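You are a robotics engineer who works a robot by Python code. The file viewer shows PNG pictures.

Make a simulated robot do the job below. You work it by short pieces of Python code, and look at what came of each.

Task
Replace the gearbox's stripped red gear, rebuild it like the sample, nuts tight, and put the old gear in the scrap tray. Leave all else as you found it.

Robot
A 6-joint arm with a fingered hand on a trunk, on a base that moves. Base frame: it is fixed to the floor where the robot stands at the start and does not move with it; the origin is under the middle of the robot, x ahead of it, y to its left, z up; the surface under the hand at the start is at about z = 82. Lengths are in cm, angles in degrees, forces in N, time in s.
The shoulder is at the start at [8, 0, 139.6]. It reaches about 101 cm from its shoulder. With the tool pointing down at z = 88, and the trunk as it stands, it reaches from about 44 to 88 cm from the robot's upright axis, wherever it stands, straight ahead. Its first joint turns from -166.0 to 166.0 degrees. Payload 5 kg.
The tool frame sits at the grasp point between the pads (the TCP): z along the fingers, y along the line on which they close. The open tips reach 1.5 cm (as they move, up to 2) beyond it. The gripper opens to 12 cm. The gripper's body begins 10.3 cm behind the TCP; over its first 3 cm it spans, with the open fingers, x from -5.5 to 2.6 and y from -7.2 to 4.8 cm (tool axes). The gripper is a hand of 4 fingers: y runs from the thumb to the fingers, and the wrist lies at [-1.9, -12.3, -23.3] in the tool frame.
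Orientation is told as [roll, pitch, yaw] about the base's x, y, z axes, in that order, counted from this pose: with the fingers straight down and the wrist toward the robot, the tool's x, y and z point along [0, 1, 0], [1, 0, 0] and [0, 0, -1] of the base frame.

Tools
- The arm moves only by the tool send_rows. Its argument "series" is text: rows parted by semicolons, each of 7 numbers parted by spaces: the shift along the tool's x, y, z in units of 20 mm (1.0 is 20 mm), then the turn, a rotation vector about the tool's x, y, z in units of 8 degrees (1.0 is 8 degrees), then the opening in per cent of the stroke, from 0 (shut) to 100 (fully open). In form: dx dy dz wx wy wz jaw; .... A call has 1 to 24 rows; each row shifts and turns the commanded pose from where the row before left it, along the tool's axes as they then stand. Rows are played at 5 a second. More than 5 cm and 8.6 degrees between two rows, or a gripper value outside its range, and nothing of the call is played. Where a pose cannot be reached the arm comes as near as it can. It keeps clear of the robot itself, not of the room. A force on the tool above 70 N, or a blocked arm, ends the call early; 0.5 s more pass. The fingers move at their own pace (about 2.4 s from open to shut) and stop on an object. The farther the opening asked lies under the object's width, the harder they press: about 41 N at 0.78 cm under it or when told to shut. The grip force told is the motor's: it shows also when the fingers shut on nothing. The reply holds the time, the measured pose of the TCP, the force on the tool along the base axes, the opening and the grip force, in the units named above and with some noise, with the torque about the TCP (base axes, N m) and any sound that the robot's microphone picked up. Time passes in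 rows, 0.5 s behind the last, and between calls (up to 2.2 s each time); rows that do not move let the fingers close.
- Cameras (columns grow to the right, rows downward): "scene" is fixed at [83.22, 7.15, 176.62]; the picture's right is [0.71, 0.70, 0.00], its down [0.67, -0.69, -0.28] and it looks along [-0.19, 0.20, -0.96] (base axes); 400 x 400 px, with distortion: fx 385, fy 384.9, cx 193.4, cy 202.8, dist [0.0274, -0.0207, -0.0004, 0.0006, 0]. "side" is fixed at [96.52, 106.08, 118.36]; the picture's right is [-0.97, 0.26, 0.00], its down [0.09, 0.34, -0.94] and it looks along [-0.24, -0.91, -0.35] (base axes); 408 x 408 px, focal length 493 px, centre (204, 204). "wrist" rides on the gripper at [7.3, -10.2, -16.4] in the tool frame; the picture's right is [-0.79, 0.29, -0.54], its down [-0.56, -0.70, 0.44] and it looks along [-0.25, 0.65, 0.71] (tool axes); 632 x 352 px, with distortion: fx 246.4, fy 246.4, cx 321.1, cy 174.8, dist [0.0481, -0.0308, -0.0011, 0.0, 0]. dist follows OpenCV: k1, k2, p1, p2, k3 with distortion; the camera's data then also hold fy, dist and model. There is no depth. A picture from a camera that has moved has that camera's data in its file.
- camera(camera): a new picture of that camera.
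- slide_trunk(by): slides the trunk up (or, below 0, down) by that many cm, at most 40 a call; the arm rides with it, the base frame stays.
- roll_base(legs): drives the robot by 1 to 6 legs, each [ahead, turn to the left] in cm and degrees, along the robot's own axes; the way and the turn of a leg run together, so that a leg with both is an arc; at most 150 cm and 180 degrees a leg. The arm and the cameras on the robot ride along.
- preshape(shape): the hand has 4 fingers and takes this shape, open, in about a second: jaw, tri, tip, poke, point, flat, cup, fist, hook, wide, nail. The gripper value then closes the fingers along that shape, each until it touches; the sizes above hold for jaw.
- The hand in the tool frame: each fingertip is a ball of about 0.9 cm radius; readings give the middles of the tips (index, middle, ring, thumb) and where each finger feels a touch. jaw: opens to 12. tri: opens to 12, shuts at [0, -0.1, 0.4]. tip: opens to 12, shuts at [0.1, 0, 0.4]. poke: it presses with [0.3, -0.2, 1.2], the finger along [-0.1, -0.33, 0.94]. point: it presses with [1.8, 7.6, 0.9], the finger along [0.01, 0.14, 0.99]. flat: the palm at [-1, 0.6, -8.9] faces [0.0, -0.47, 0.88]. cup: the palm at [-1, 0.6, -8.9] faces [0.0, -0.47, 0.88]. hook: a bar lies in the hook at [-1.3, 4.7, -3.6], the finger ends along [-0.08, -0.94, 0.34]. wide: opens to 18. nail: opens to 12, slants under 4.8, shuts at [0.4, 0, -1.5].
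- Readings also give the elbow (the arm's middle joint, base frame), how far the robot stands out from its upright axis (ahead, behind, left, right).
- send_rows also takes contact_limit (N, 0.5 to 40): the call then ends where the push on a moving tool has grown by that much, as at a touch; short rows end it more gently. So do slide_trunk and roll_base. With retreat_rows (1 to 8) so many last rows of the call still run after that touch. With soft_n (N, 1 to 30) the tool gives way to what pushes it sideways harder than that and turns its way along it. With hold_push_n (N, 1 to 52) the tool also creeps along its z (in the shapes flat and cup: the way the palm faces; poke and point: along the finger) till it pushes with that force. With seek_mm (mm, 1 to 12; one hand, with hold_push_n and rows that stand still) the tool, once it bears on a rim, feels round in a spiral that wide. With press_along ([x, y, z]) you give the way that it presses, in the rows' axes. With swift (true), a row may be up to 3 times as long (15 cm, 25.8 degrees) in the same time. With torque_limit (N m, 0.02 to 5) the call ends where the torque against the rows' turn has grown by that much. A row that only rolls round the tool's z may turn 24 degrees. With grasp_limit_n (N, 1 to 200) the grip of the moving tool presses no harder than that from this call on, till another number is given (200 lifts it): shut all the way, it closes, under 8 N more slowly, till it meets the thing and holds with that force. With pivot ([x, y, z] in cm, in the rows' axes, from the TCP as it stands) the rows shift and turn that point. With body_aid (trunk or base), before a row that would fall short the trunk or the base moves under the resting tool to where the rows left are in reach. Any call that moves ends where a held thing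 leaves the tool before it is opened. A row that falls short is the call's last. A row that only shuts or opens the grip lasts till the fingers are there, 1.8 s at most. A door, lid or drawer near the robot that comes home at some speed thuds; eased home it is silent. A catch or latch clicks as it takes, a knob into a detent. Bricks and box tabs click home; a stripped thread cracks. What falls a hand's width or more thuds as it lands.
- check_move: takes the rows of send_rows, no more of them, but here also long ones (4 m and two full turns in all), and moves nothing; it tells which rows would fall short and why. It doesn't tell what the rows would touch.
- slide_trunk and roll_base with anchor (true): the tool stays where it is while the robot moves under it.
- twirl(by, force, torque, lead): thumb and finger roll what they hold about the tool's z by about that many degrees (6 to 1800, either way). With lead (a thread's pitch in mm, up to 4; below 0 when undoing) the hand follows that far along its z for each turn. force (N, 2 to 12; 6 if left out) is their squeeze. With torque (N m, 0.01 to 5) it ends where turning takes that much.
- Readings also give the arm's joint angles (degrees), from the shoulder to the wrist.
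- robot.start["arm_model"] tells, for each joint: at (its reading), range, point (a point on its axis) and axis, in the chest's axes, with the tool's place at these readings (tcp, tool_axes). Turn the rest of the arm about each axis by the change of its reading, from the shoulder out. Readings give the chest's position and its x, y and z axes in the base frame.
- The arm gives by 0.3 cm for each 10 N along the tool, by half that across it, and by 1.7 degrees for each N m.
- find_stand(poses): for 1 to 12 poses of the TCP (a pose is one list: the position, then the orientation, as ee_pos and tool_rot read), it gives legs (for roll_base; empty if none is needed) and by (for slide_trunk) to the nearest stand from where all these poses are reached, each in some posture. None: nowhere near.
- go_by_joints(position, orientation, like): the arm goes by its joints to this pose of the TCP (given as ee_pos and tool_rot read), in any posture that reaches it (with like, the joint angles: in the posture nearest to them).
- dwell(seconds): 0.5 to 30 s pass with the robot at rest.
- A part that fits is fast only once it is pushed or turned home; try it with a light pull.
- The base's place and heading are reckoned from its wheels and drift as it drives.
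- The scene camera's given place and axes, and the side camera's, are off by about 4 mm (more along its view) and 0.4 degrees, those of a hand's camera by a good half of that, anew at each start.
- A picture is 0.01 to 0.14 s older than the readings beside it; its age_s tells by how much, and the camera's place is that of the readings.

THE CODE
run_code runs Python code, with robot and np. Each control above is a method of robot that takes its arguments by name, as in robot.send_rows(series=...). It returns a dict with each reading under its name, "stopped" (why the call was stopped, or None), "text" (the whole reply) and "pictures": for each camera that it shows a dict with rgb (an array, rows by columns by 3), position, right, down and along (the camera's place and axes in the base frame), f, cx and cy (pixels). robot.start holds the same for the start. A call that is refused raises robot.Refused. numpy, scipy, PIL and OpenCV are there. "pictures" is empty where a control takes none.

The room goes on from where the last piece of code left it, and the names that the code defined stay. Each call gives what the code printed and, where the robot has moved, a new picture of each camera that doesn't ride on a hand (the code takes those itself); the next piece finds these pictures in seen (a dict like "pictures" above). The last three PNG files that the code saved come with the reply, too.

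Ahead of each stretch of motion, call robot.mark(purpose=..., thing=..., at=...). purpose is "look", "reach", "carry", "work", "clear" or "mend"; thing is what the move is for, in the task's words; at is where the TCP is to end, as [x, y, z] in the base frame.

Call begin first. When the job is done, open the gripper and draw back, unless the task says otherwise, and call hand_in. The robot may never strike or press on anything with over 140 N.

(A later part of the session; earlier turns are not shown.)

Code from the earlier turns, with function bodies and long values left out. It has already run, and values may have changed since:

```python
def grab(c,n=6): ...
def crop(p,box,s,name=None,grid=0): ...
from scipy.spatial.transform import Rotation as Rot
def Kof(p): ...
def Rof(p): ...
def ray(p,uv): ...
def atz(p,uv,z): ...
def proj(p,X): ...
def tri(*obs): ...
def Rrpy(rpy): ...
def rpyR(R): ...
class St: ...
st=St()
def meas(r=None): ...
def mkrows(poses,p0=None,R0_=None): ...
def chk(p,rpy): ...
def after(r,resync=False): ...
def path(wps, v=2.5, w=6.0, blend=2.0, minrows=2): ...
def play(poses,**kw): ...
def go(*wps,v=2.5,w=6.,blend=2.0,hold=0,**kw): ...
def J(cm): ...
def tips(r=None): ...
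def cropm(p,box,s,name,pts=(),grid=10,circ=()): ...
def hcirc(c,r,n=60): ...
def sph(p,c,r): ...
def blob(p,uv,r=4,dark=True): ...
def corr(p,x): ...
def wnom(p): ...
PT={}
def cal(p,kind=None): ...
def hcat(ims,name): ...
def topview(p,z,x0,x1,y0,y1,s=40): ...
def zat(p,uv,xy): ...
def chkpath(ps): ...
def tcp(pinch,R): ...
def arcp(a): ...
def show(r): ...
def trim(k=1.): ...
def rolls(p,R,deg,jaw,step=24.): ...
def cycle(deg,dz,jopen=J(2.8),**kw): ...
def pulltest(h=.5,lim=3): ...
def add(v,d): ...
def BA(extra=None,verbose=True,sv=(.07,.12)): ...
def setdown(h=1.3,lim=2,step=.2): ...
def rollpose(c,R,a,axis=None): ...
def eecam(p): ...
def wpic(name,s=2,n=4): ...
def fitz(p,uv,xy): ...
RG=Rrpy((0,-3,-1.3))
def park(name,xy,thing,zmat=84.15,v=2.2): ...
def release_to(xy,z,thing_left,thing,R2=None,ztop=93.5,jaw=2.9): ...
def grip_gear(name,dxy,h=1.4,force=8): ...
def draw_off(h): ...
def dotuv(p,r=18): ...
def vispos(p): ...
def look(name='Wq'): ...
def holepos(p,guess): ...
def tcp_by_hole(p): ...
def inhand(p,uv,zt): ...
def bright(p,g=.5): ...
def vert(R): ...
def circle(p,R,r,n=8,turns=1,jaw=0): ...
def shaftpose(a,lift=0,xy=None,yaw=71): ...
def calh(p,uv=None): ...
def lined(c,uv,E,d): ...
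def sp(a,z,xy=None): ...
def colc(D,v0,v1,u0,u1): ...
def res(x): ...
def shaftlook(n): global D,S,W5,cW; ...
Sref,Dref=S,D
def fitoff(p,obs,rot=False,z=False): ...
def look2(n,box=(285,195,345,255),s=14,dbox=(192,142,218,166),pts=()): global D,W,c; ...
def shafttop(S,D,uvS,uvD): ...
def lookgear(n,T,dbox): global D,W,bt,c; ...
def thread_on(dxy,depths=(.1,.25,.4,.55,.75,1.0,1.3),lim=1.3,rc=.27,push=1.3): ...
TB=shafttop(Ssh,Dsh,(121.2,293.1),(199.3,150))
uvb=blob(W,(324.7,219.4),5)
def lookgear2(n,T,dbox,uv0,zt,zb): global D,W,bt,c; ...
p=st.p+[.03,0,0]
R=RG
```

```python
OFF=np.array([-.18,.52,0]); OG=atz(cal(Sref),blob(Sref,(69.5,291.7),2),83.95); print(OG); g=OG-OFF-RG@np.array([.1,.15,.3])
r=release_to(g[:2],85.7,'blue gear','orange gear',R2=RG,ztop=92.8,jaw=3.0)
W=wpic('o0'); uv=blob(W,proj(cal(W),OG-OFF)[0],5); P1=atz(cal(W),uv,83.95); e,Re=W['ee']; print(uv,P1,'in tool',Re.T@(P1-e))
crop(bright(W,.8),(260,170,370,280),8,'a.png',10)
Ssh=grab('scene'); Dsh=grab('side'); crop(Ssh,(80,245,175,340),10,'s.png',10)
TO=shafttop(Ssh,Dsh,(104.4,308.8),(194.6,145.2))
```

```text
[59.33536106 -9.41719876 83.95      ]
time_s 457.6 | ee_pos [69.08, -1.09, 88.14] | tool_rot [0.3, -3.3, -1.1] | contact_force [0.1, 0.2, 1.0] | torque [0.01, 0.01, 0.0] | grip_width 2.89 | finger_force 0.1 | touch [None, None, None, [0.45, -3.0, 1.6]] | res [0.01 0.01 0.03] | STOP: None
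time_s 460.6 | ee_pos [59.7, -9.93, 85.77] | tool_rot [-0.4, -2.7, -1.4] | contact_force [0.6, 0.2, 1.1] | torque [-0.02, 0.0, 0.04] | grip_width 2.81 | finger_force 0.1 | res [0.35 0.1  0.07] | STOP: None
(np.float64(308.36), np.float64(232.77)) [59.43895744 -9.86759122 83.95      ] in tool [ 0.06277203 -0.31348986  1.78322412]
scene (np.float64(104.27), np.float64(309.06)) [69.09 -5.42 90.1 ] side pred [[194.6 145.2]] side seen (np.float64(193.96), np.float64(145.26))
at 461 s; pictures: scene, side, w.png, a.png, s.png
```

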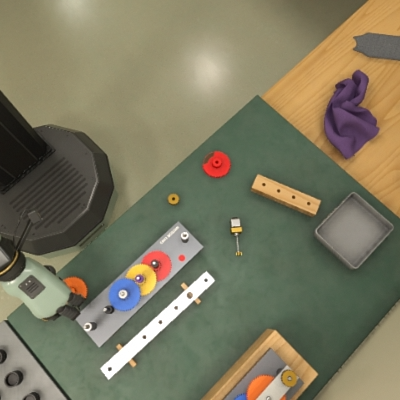

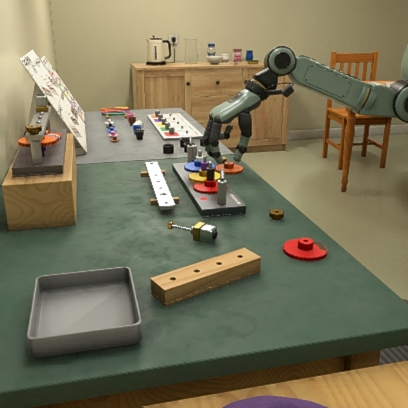

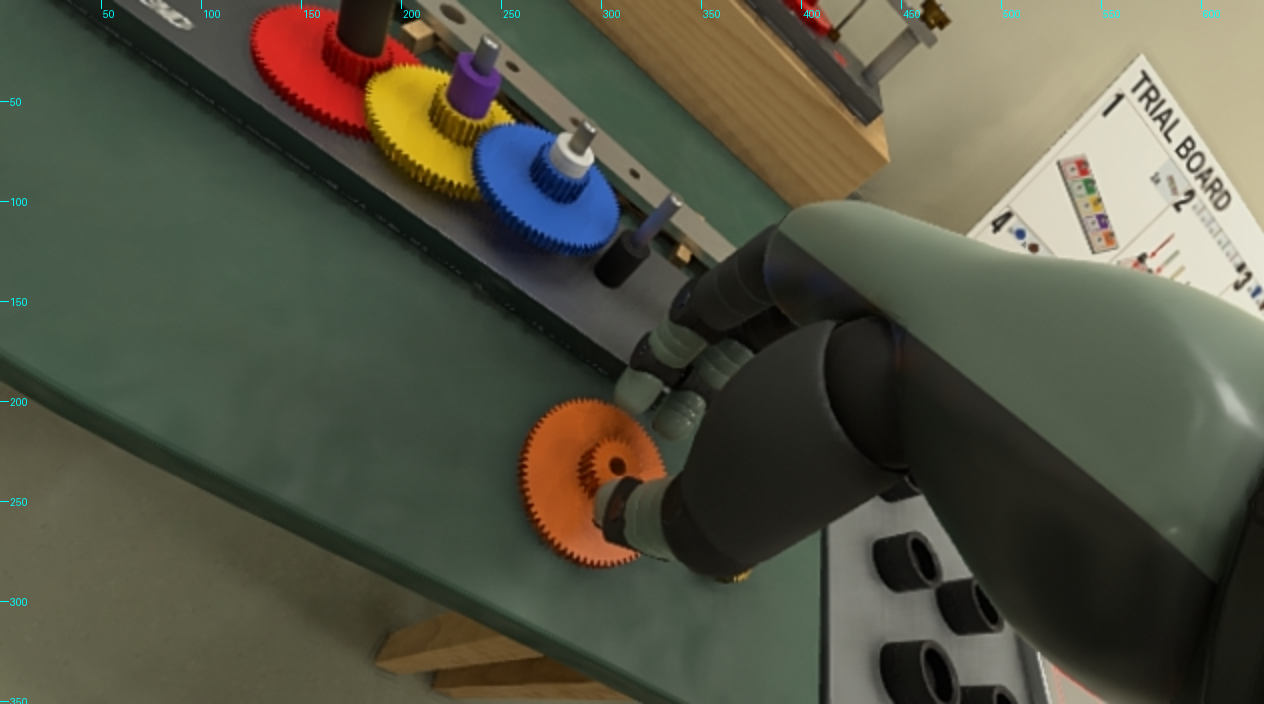

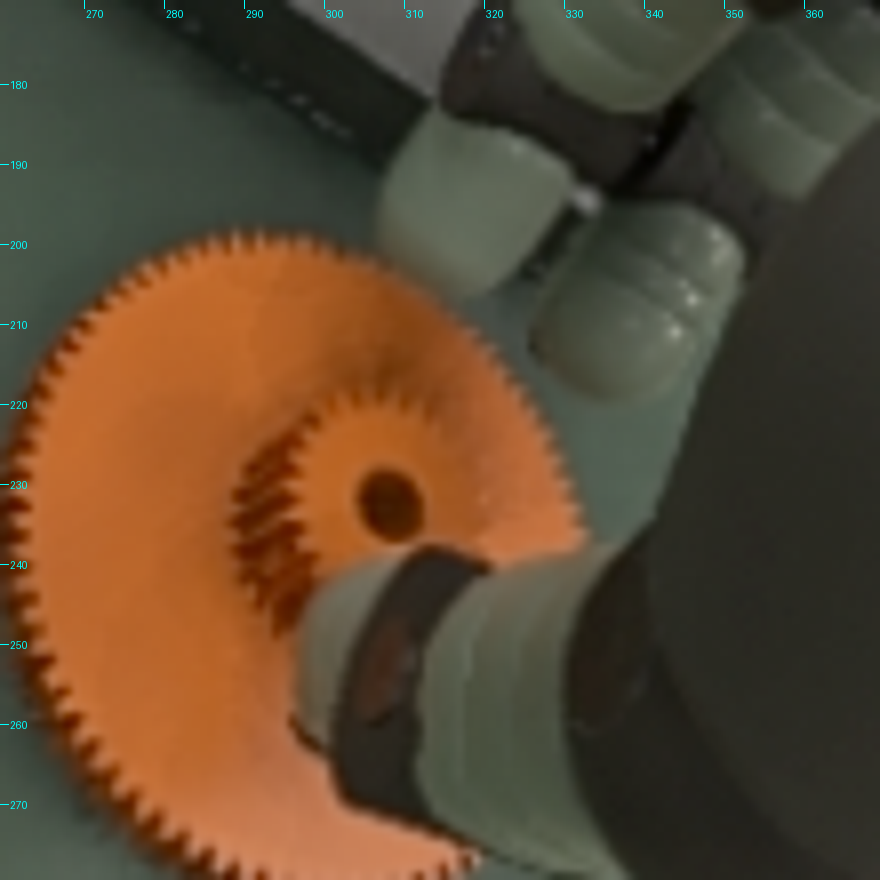

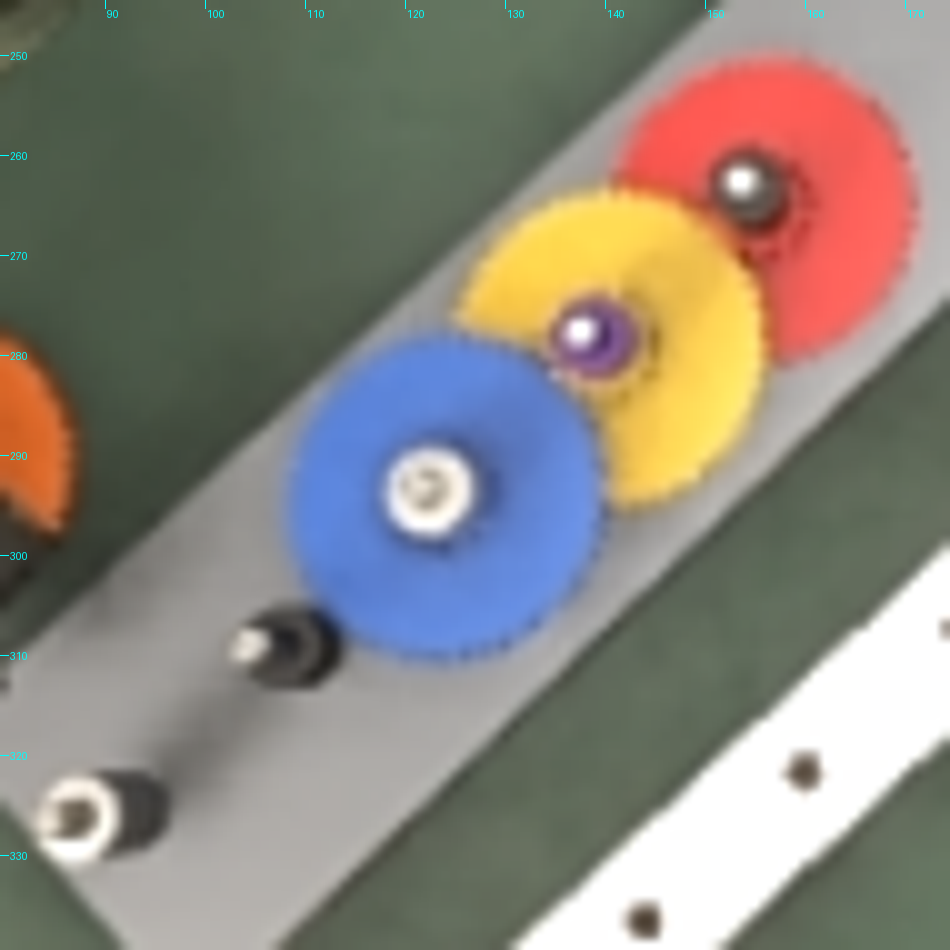

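```python
p=st.p+[-.3,0,0]; R=RG
r=play([(p-[0,0,z],R,J(3.0)) for z in (.05,.3,.65,.95,1.15,1.3,1.4)],contact_limit=2)
if r['stopped']: st.p=np.r_[p[:2],st.p[2]+.03]; st.R=R
assert meas()[0][2]<84.65
p=st.p.copy(); r=play([(p,R,0)]*3,grasp_limit_n=8); print(r['fingertips'])
W=wpic('o1'); crop(bright(W,.8),(260,170,370,280),8,'b.png',10)
uvb=blob(W,(318.4,222.3),5); bore_t=inhand(W,uvb,.42); print(uvb,bore_t)
assert np.linalg.norm(np.array(uvb)-(318.4,222.3))<2.5
TO=np.array([69.07,-5.4,90.1])
q=np.r_[(TO-OFF-R@bore_t)[:2],92.65]
robot.mark(purpose='carry',thing='orange gear',at=[float(q[0]),float(q[1]),89.0])
r=go((p+[0,0,1.2],R,0),(p+[.8,.8,7.8],R,0),((p[0]+4,q[1]-.8,94.2),R,0),((q[0],q[1],93.9),R,0),(q,R,0),v=1.8,blend=1.3)
x,B=lookgear2('o2',TO,(170,125,220,165),uvb,.42,1.5)
```

```text
time_s 462.3 | ee_pos [59.12, -10.11, 84.32] | tool_rot [-0.4, -2.7, -1.4] | contact_force [0.3, 0.7, -0.1] | torque [-0.01, 0.01, -0.02] | grip_width 2.8 | finger_force 0.0 | touch [None, None, None, [0.49, -2.85, 1.52]] | res [ 0.07 -0.08  0.02] | STOP: None
time_s 463.8 | ee_pos [59.09, -10.13, 84.31] | tool_rot [-0.4, -2.7, -1.4] | contact_force [-0.2, -0.3, 1.0] | mean force [-0.13, 0.07, 1.37] | torque [0.01, 0.04, -0.01] | grip_width 1.2 | finger_force 7.7 | touch [[0.64, 1.02, 0.51], [-0.66, 0.74, 0.45], None, [-0.01, -1.19, 0.54]] | res [ 0.04 -0.1   0.01] | STOP: None
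[[1.07, 1.71, 0.52], [-1.07, 1.19, 0.49], [-3.31, -0.73, -6.96], [0.06, -1.87, 0.42]]
(np.float64(317.34), np.float64(223.66)) [0.15777899 0.07602839 0.42      ]
time_s 466.9 | ee_pos [69.28, -6.14, 92.64] | tool_rot [-0.4, -2.7, -1.4] | contact_force [1.1, -0.4, -1.0] | torque [-0.03, -0.02, -0.02] | grip_width 1.04 | finger_force 7.9 | touch [[0.81, 0.86, 0.51], [-0.72, 0.75, 0.46], None, [0.01, -1.09, 0.32]] | res [ 0.13 -0.06 -0.01] | STOP: None
off [-0.13  0.47 -0.    0.  ] res [-0. -0. -0.  0.]
bore (np.float64(317.15), np.float64(224.21)) [69.17 -5.48 92.25] err [-0.1   0.08] side pred [[194.2 142.5]]
at 467 s; pictures: scene, side, w.png, a.png, d.png
```

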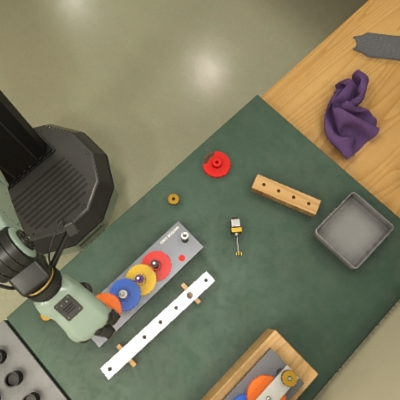

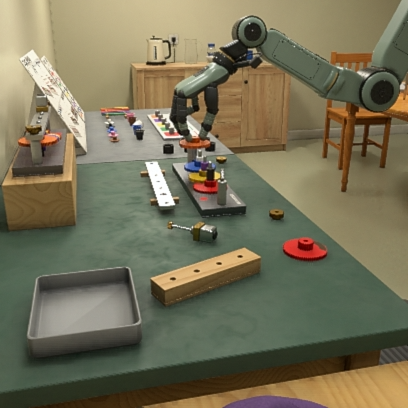

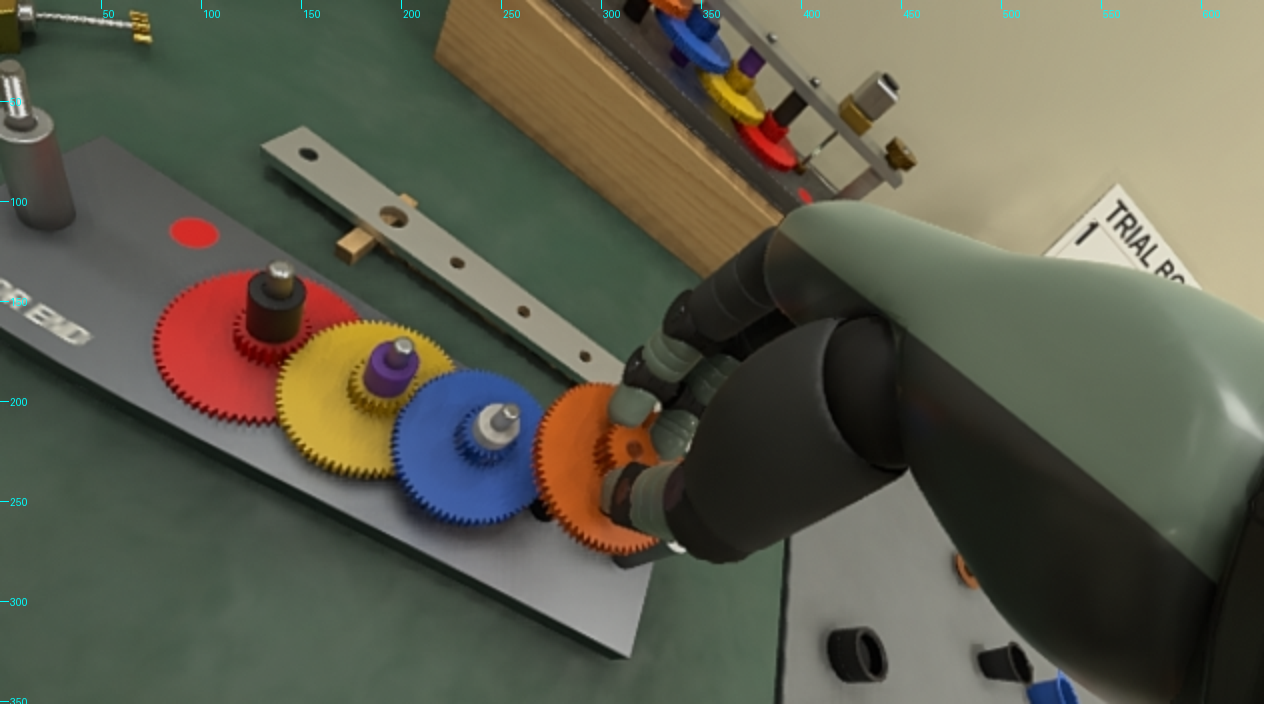

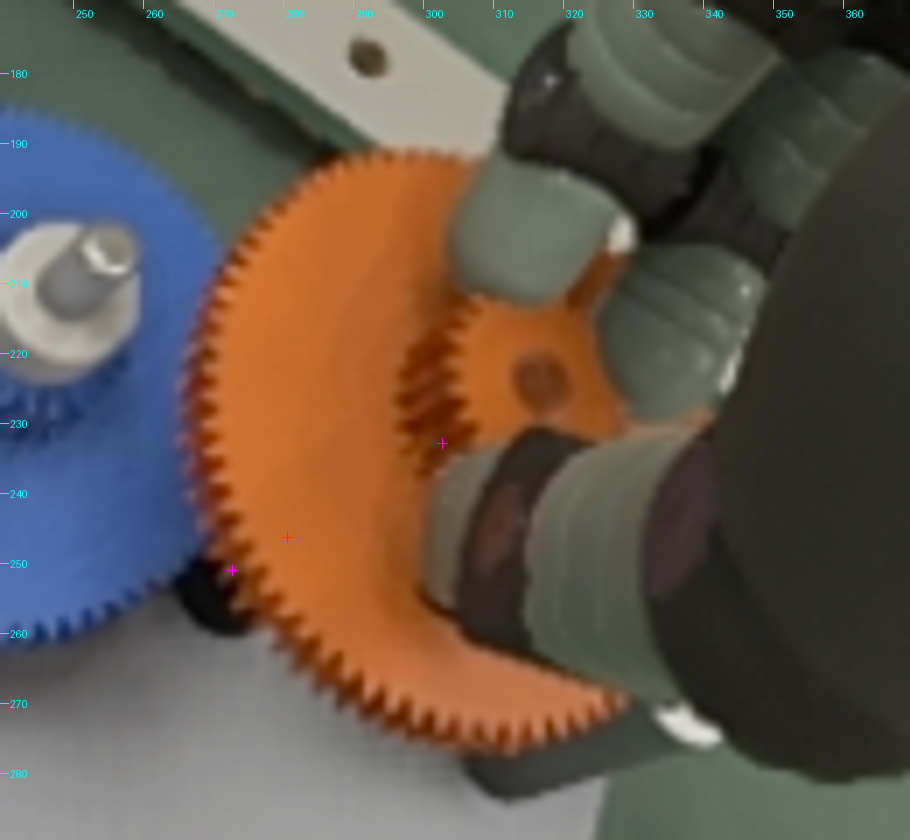

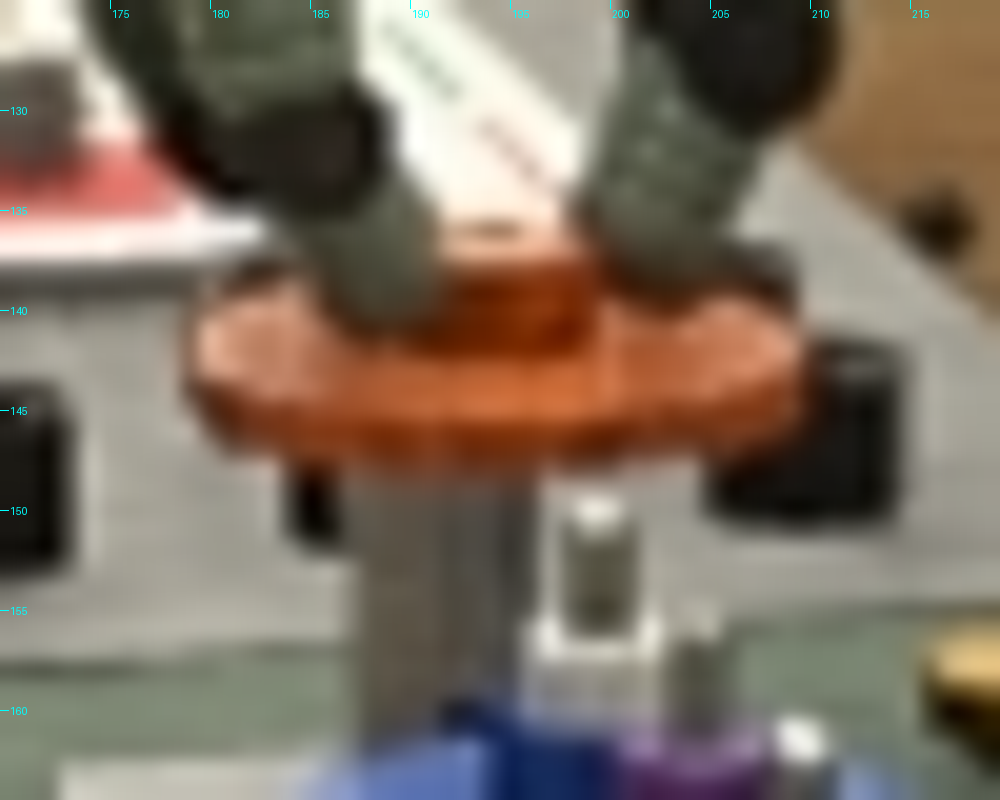

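```python
r=thread_on((-.05,.05),depths=(.1,.25,.4,.55,.75,1.05,1.4))
if meas()[0][2]<91.95 and not r['stopped']:
    p=st.p.copy(); R=RG
    r=play([(np.r_[p[:2],z],R,0) for z in np.r_[np.arange(p[2]-.35,89.95,-.5),89.75,89.5,89.3,89.1,88.9,88.7,88.55]],contact_limit=2)
x,B=lookgear2('o3',TO,(170,135,220,175),uvb,.42,1.5)
```

```text
time_s 468.0 | ee_pos [69.14, -6.01, 92.43] | tool_rot [-0.4, -2.7, -1.4] | contact_force [0.0, 0.2, -0.6] | torque [-0.02, 0.0, -0.01] | grip_width 1.04 | finger_force 7.8 | touch [[0.84, 1.02, 0.51], [-0.75, 0.71, 0.48], None, [0.0, -1.13, 0.41]] | res [0. 0. 0.] | STOP: stopped in row 3: the force on the tool changed by as much as was asked; the commanded pose now lies on the row's line, as far along as the tool got
time_s 471.9 | ee_pos [69.37, -5.99, 91.84] | tool_rot [-0.4, -2.7, -1.4] | contact_force [0.7, 0.1, -0.3] | mean force [0.12, -0.16, -0.66] | torque [-0.03, 0.02, 0.03] | grip_width 1.04 | finger_force 8.0 | touch [[0.87, 0.97, 0.46], [-0.73, 0.69, 0.52], None, [-0.01, -1.2, 0.35]] | res [0. 0. 0.] | STOP: None
time_s 474.4 | ee_pos [69.21, -6.01, 89.2] | tool_rot [-0.4, -2.7, -1.4] | contact_force [-0.6, 0.5, -0.3] | torque [0.0, 0.03, -0.03] | grip_width 1.04 | finger_force 8.1 | touch [[0.76, 0.95, 0.54], [-0.73, 0.57, 0.51], None, [-0.05, -1.22, 0.46]] | res [0. 0. 0.] | STOP: stopped in row 10: the force on the tool changed by as much as was asked; the commanded pose now lies on the row's line, as far along as the tool got
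off [-0.13  0.41 -0.    0.  ] res [-0. -0. -0.  0.]
bore (np.float64(315.07), np.float64(223.44)) [69.13 -5.23 88.72] err [-0.06 -0.17] side pred [[194.7 157.1]]
at 474 s; pictures: scene, side, w.png, a.png, d.png
```

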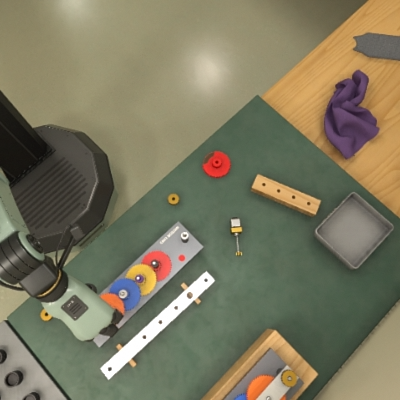

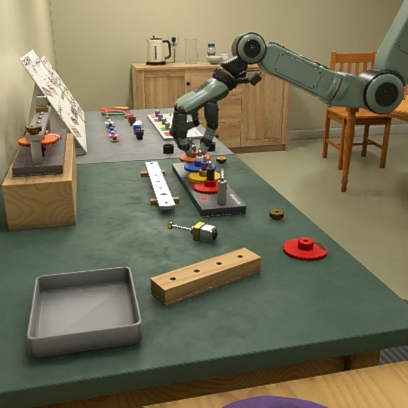

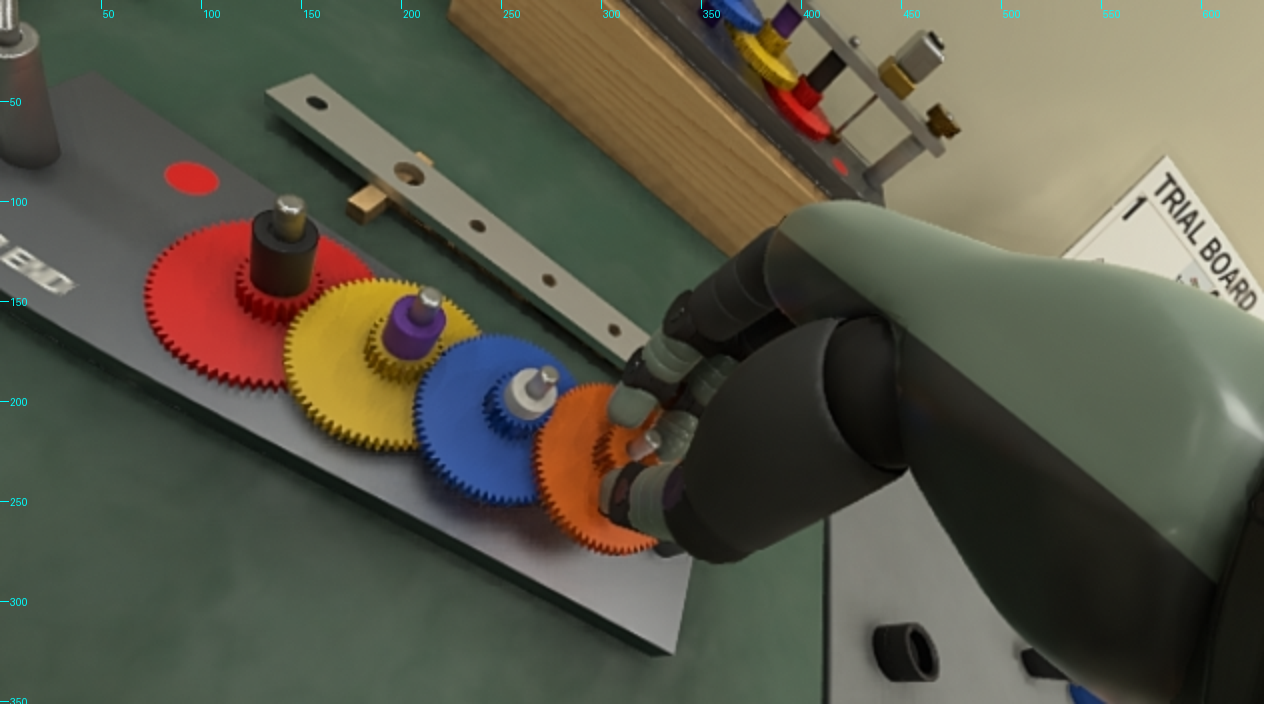

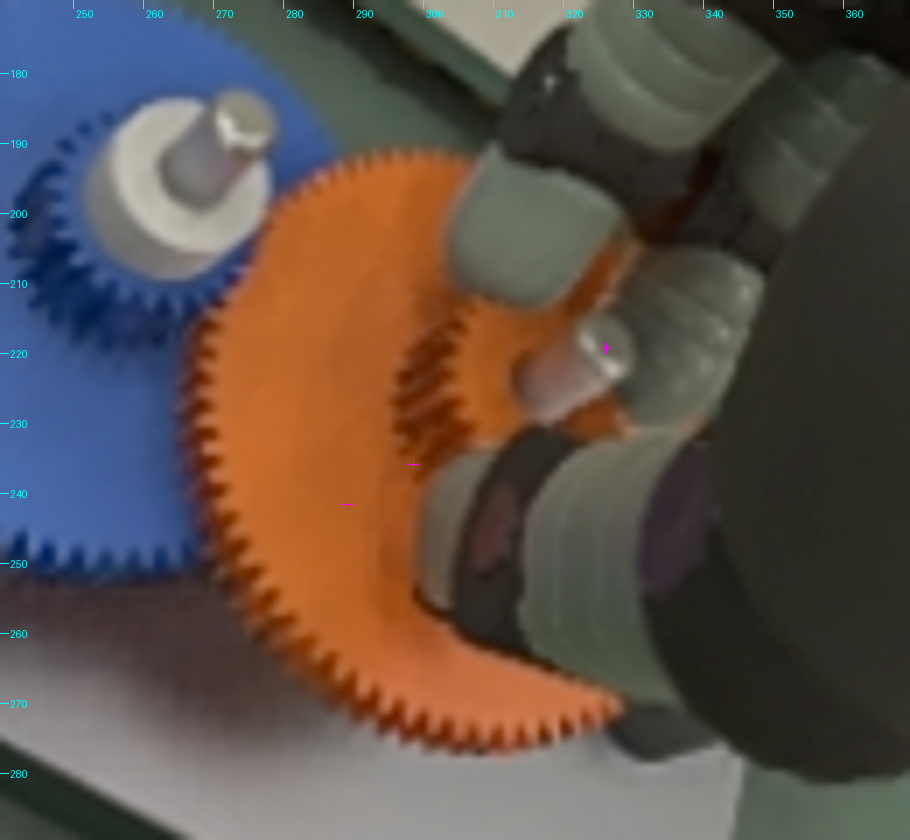

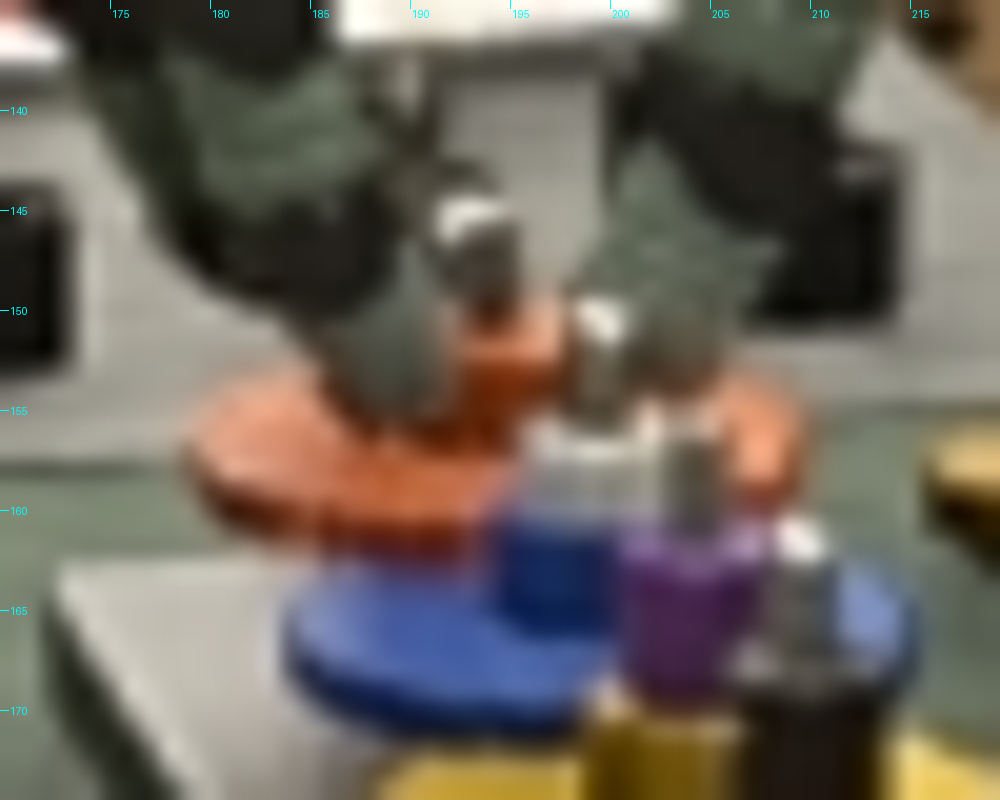

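```python
S=grab('scene',10); cS=cal(S)
topview(cS|{'rgb':S['rgb']},84.0,75,84,-17,18,34).save('s.png')
HB={}
for n,uv in dict(A=(206,280),M=(189.5,295.5),R=(176,307.5),Y=(160.3,322),B=(144.5,337),O=(127.8,353),Bs=(110,369)).items():
    u=blob(S,blob(S,uv,4),4); HB[n]=atz(cS,u,83.9); print(n,u,HB[n].round(2))
```

```text
A (np.float64(205.49), np.float64(279.87)) [80.14 15.01 83.9 ]
M (np.float64(189.14), np.float64(295.04)) [79.86  9.79 83.9 ]
R (np.float64(175.68), np.float64(307.3)) [79.59  5.62 83.9 ]
Y (np.float64(159.97), np.float64(321.69)) [79.29  0.83 83.9 ]
B (np.float64(144.04), np.float64(336.71)) [79.06 -3.98 83.9 ]
O (np.float64(134.57), np.float64(358.23)) [80.88 -8.59 83.9 ]
Bs (np.float64(109.35), np.float64(368.63)) [ 78.46 -13.99  83.9 ]
at 474 s; pictures: s.png
```

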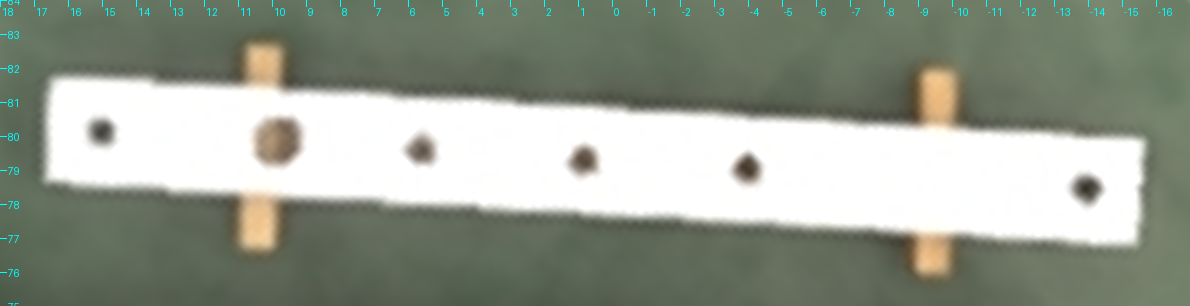

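```python
A_=atz(cS,(205.49,279.87),84.05); B_=atz(cS,(109.35,368.63),84.05); BC=(A_+B_)/2; byaw=-np.degrees(np.arctan2(A_[0]-B_[0],A_[1]-B_[1])); print(BC,byaw,np.linalg.norm(A_-B_),np.linalg.norm(PT['nutA']-PT['nutB']))
OFF=np.array([-.16,.47,0]); RB=Rrpy((0,-1.5,byaw-.3)); g=BC-OFF+[0,-.05,0]
p,R=st.p.copy(),st.R.copy()
robot.mark(purpose='clear',thing='orange gear',at=[69.2,-6,93])
play([(p,R,J(2.9))])
robot.mark(purpose='reach',thing='bridge',at=[float(g[0]),float(g[1]),84.1])
r=go(((p[0],p[1],93.2),R,J(3.2)),((g[0]-1,g[1]-.6,93.2),RB,J(4.2)),((g[0],g[1],90),RB,J(4.2)),((g[0],g[1],86.2),RB,J(4.2)),v=2.2,blend=1.5)
W=wpic('br0'); Ssh=grab('scene'); Dsh=grab('side'); crop(Dsh,(170,125,250,195),12,'d.png',10); print(r['fingertips'])
```

```text
[79.30769179  0.52405471 84.05      ] -3.3143978865886945 29.0022273950787 29.071262915653683
time_s 475.8 | ee_pos [69.25, -6.01, 89.19] | tool_rot [-0.4, -2.7, -1.4] | contact_force [-1.3, 0.6, 0.2] | mean force [-0.5, -0.07, -0.18] | torque [-0.01, 0.0, 0.02] | grip_width 2.66 | finger_force 0.0 | res [ 0.04  0.   -0.01] | STOP: None
time_s 478.7 | ee_pos [79.32, -0.02, 86.01] | tool_rot [-0.2, -1.7, -3.6] | contact_force [-0.7, -0.2, 0.3] | torque [-0.01, 0.0, 0.02] | grip_width 4.23 | finger_force 0.0 | res [-0.15 -0.02 -0.19] | STOP: None
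[[1.1, 2.99, 0.46], [-1.16, 2.98, 0.48], [-3.3, -0.79, -6.44], [-0.04, -3.12, 0.25]]
at 479 s; pictures: scene, side, w.png, d.png
```

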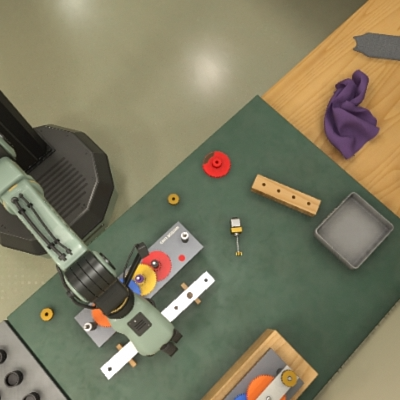

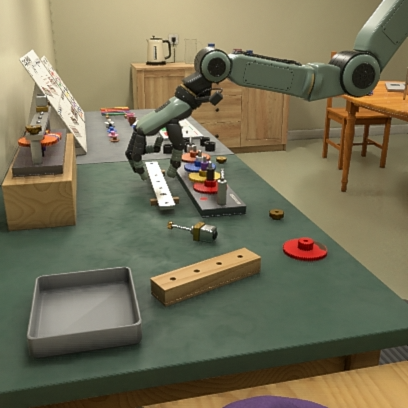

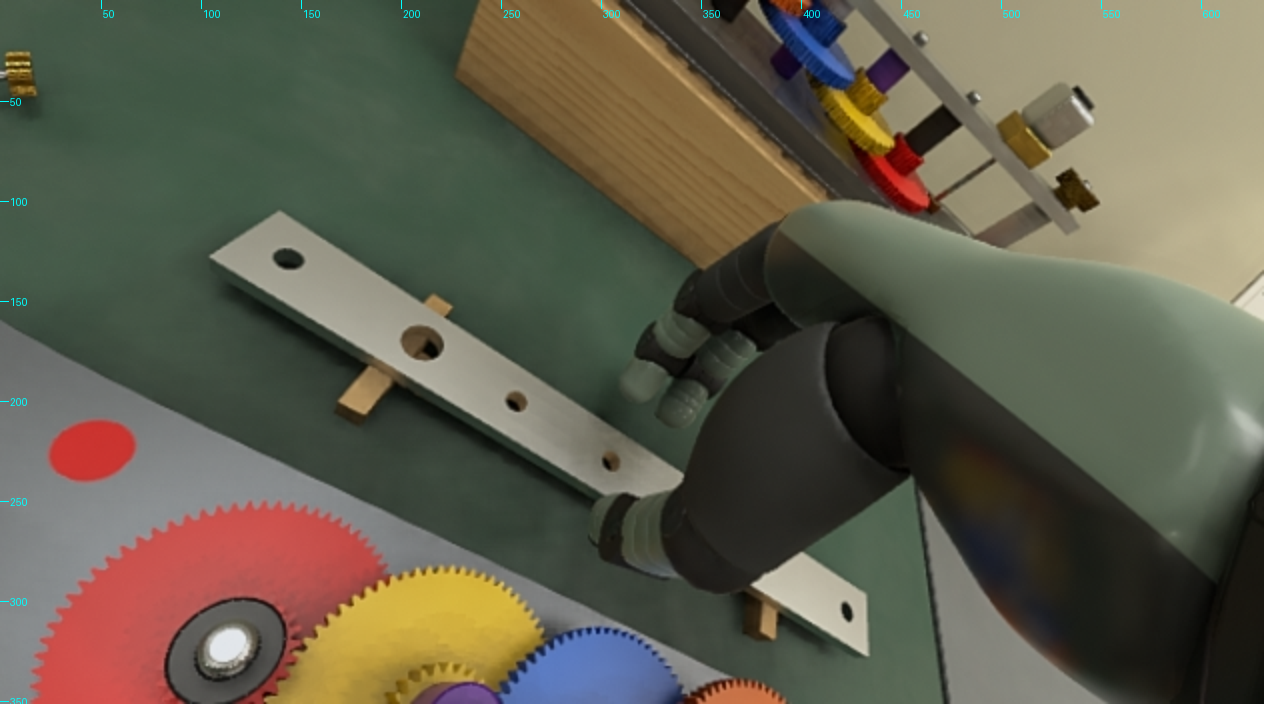

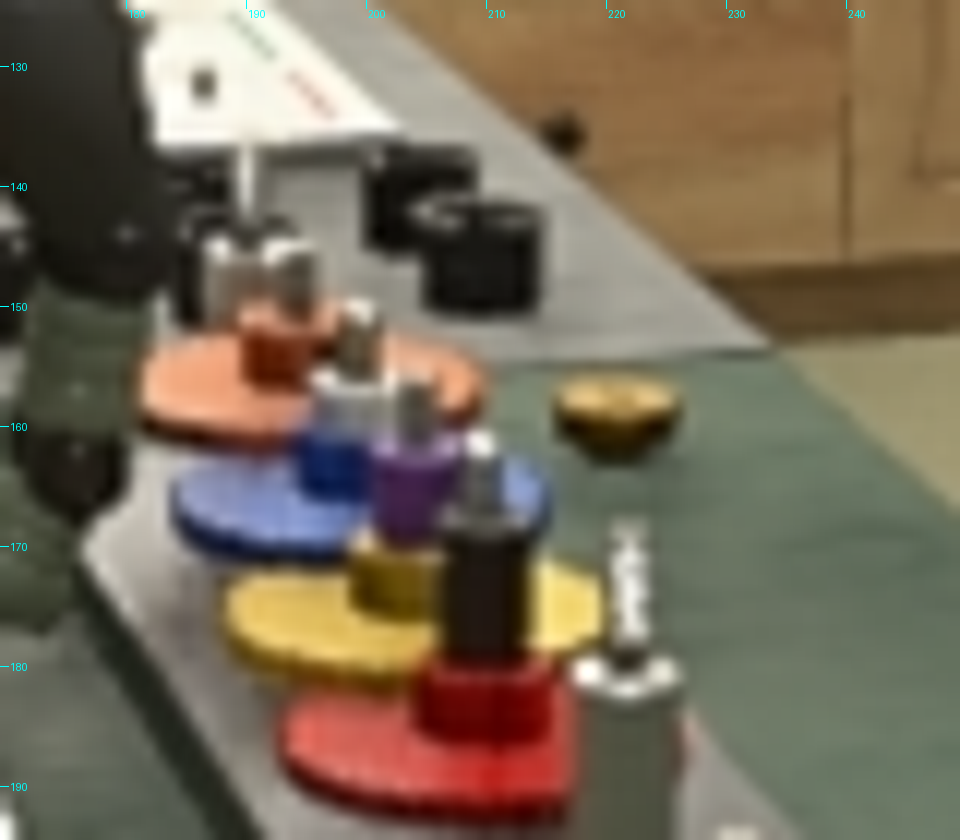

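```python
cD=cal(Dsh)
circ=[hcirc((69.39,9.0,84.6),3.6),hcirc((69.3,4.2,85.5),3.6),hcirc((69.2,-.57,86.4),3.6),hcirc((69.1,-5.38,87.3),3.6),hcirc((69.1,-5.38,88.5),1.25)]
cropm(cD|{'rgb':Dsh['rgb']},(172,138,232,196),16,'d.png',circ=circ,grid=10)
e,Re=W['ee']; c=cal(W)
for n,uv,rr in (('A',(144.5,129.3),9),('R',(258,200.7),6),('Y',(305.3,230.7),6),('B',(423.5,305.6),6)):
    u=blob(W,uv,rr); X=atz(c,uv,84.05); print(n,u,X.round(2),(Re.T@(X-e)).round(2))
```

```text
A (np.float64(143.82), np.float64(129.25)) [80.18 14.45 84.05] [14.51 -0.12  1.95]
R (np.float64(257.29), np.float64(200.93)) [79.55  5.08 84.05] [ 5.12 -0.17  1.97]
Y (np.float64(304.38), np.float64(230.9)) [79.22  0.28 84.05] [ 0.32 -0.19  1.98]
B (np.float64(423.05), np.float64(305.48)) [ 78.32 -14.55  84.05] [-14.54  -0.17   2.02]
at 479 s; pictures: d.png
```

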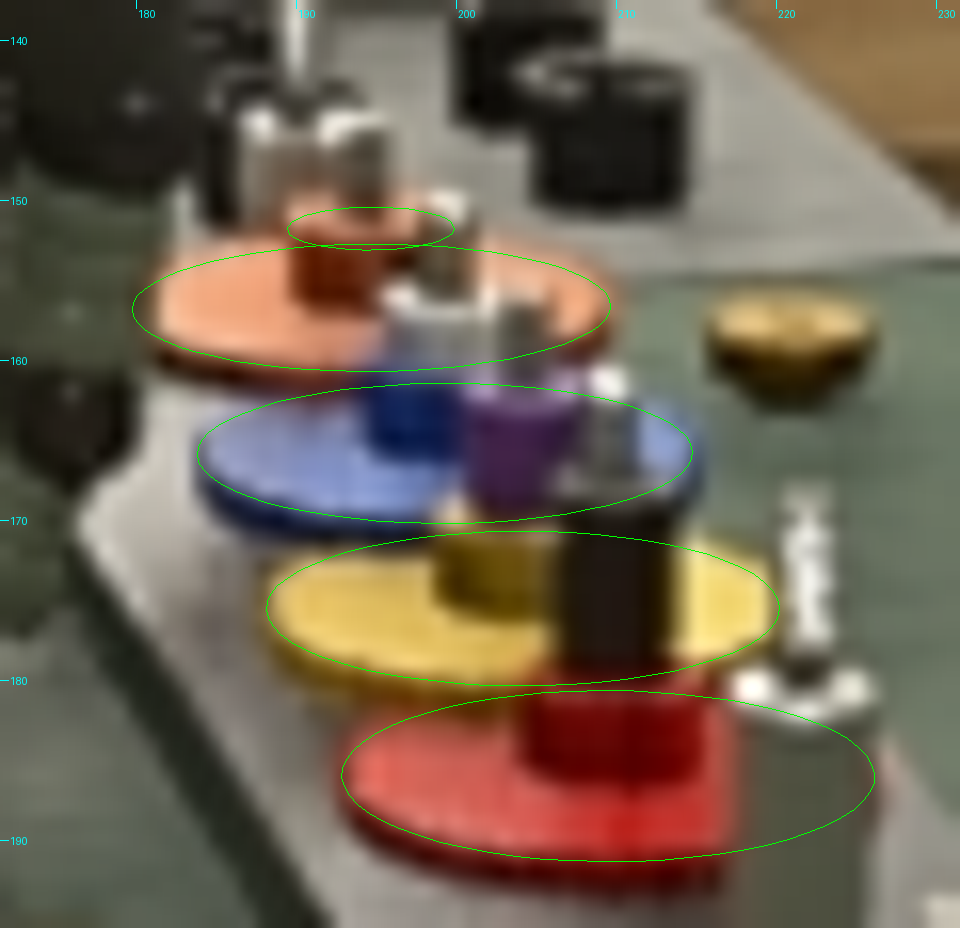

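```python
p=st.p+[-.08,-.04,0]; R=RB
r=play([(np.r_[p[:2],z],R,J(3.9)) for z in (85.8,85.2,84.7,84.35,84.15)],contact_limit=2.5)
dz=84.08-meas()[0][2]; p=st.p+[0,0,np.clip(dz,-.15,.15)*.7]
r=play([(p,R,J(3.9))]+[(p,R,0)]*3,grasp_limit_n=25); print(r['fingertips'])
W=wpic('br1'); e,Re=W['ee']; c=cal(W)
```

```text
time_s 480.0 | ee_pos [79.4, 0.13, 84.04] | tool_rot [-0.2, -1.7, -3.6] | contact_force [0.2, -0.4, 0.6] | torque [-0.01, 0.01, 0.0] | grip_width 4.07 | finger_force 0.0 | res [ 0.01  0.17 -0.11] | STOP: None
time_s 481.7 | ee_pos [79.44, 0.11, 84.07] | tool_rot [-0.2, -1.7, -3.6] | contact_force [0.3, -0.8, -0.2] | mean force [-0.27, -0.2, -0.06] | torque [-0.01, 0.04, 0.02] | grip_width 2.45 | finger_force 25.3 | touch [[1.11, 1.31, 0.35], [-1.14, 1.3, 0.36], None, [0.01, -1.66, 0.24]] | res [ 0.05  0.15 -0.11] | STOP: None
[[1.11, 2.0, 0.37], [-1.11, 1.99, 0.32], [-3.34, -0.82, -7.15], [0.01, -2.21, 0.32]]
at 482 s; pictures: scene, side, w.png
```

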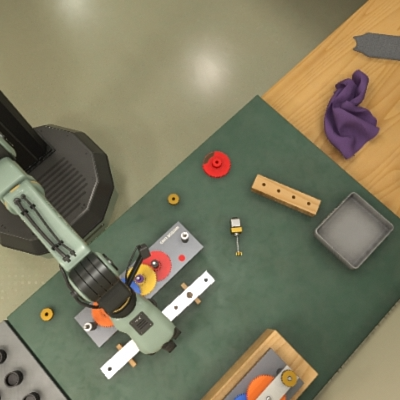

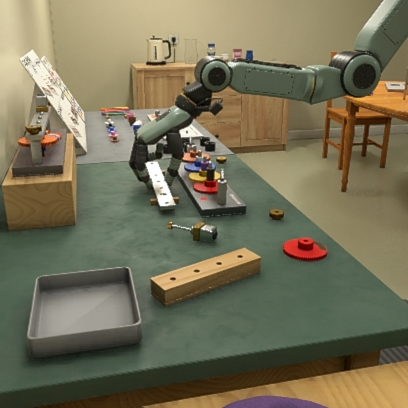

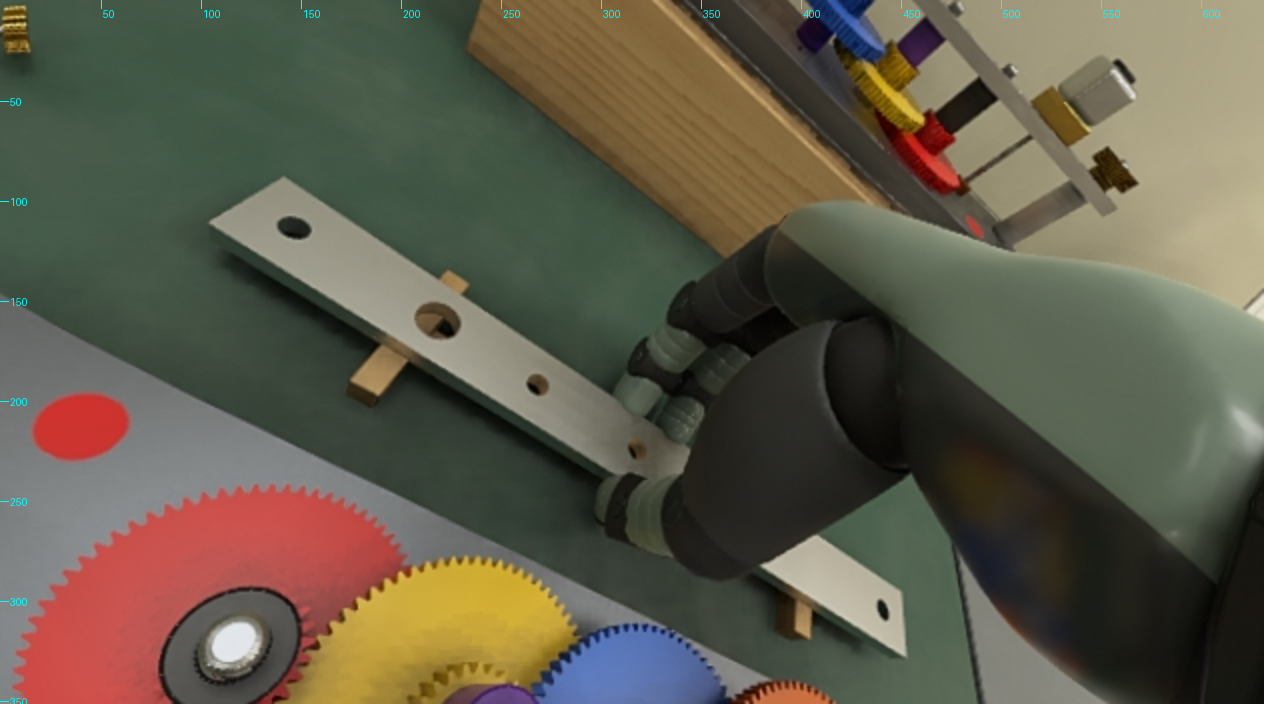

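```python
def brholes(W,ref=None):
    ref=ref or [(147.3,113.6,11),(441.4,304.4,7),(269,191.7,7),(319,224.2,6)]
    return [np.array(blob(W,blob(W,r[:2],r[2]),r[2])) for r in ref]
U0=brholes(W); H0=[Re.T@(atz(c,u,84.05)-e) for u in U0]; print(U0,np.round(H0,2))
SA,SB=PT['nutA'],PT['nutB']; SC=(SA+SB)/2
R2=Rot.from_euler('z',-1.29-byaw,degrees=True).as_matrix()@RB
q=np.r_[(SC-OFF-R2@(H0[0]+H0[1])/2)[:2],92.45]; p=st.p.copy(); print(q)
robot.mark(purpose='carry',thing='bridge',at=[float(q[0]),float(q[1]),89.6])
r=go((p+[0,0,1.0],RB,0),(p+[-.3,.3,7.8],RB,0),((q[0]+5,q[1]-1.5,93.8),R2,0),((q[0],q[1],93.6),R2,0),(q,R2,0),v=1.6,blend=1.3)
W=wpic('br2'); S=grab('scene'); D=grab('side'); U=brholes(W); print(U)
crop(S,(70,215,210,350),7,'s.png',10); crop(D,(170,120,250,195),12,'d.png',10)
```

```text
[array([146.75, 113.69]), array([441.03, 304.6 ]), array([267.89, 192.37]), array([317.21, 225.09])] [[ 1.440e+01 -1.700e-01 -1.000e-02]
 [-1.456e+01 -1.800e-01  6.000e-02]
 [ 5.050e+00 -2.300e-01  1.000e-02]
 [ 3.000e-01 -2.900e-01  2.000e-02]]
[69.60972376  3.57003324 92.45      ]
time_s 485.0 | ee_pos [69.47, 3.81, 92.46] | tool_rot [0.1, -1.3, -1.3] | contact_force [1.2, 0.1, -2.9] | torque [-0.01, 0.02, -0.05] | grip_width 2.39 | finger_force 24.5 | touch [[1.11, 1.26, 0.4], [-1.17, 1.36, 0.39], None, [-0.03, -1.68, 0.24]] | res [-0.14  0.24  0.01] | STOP: None
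[array([146.33, 111.7 ]), array([438.5 , 304.54]), array([268.77, 191.62]), array([318.56, 224.78])]
at 485 s; pictures: scene, side, w.png, s.png, d.png
```

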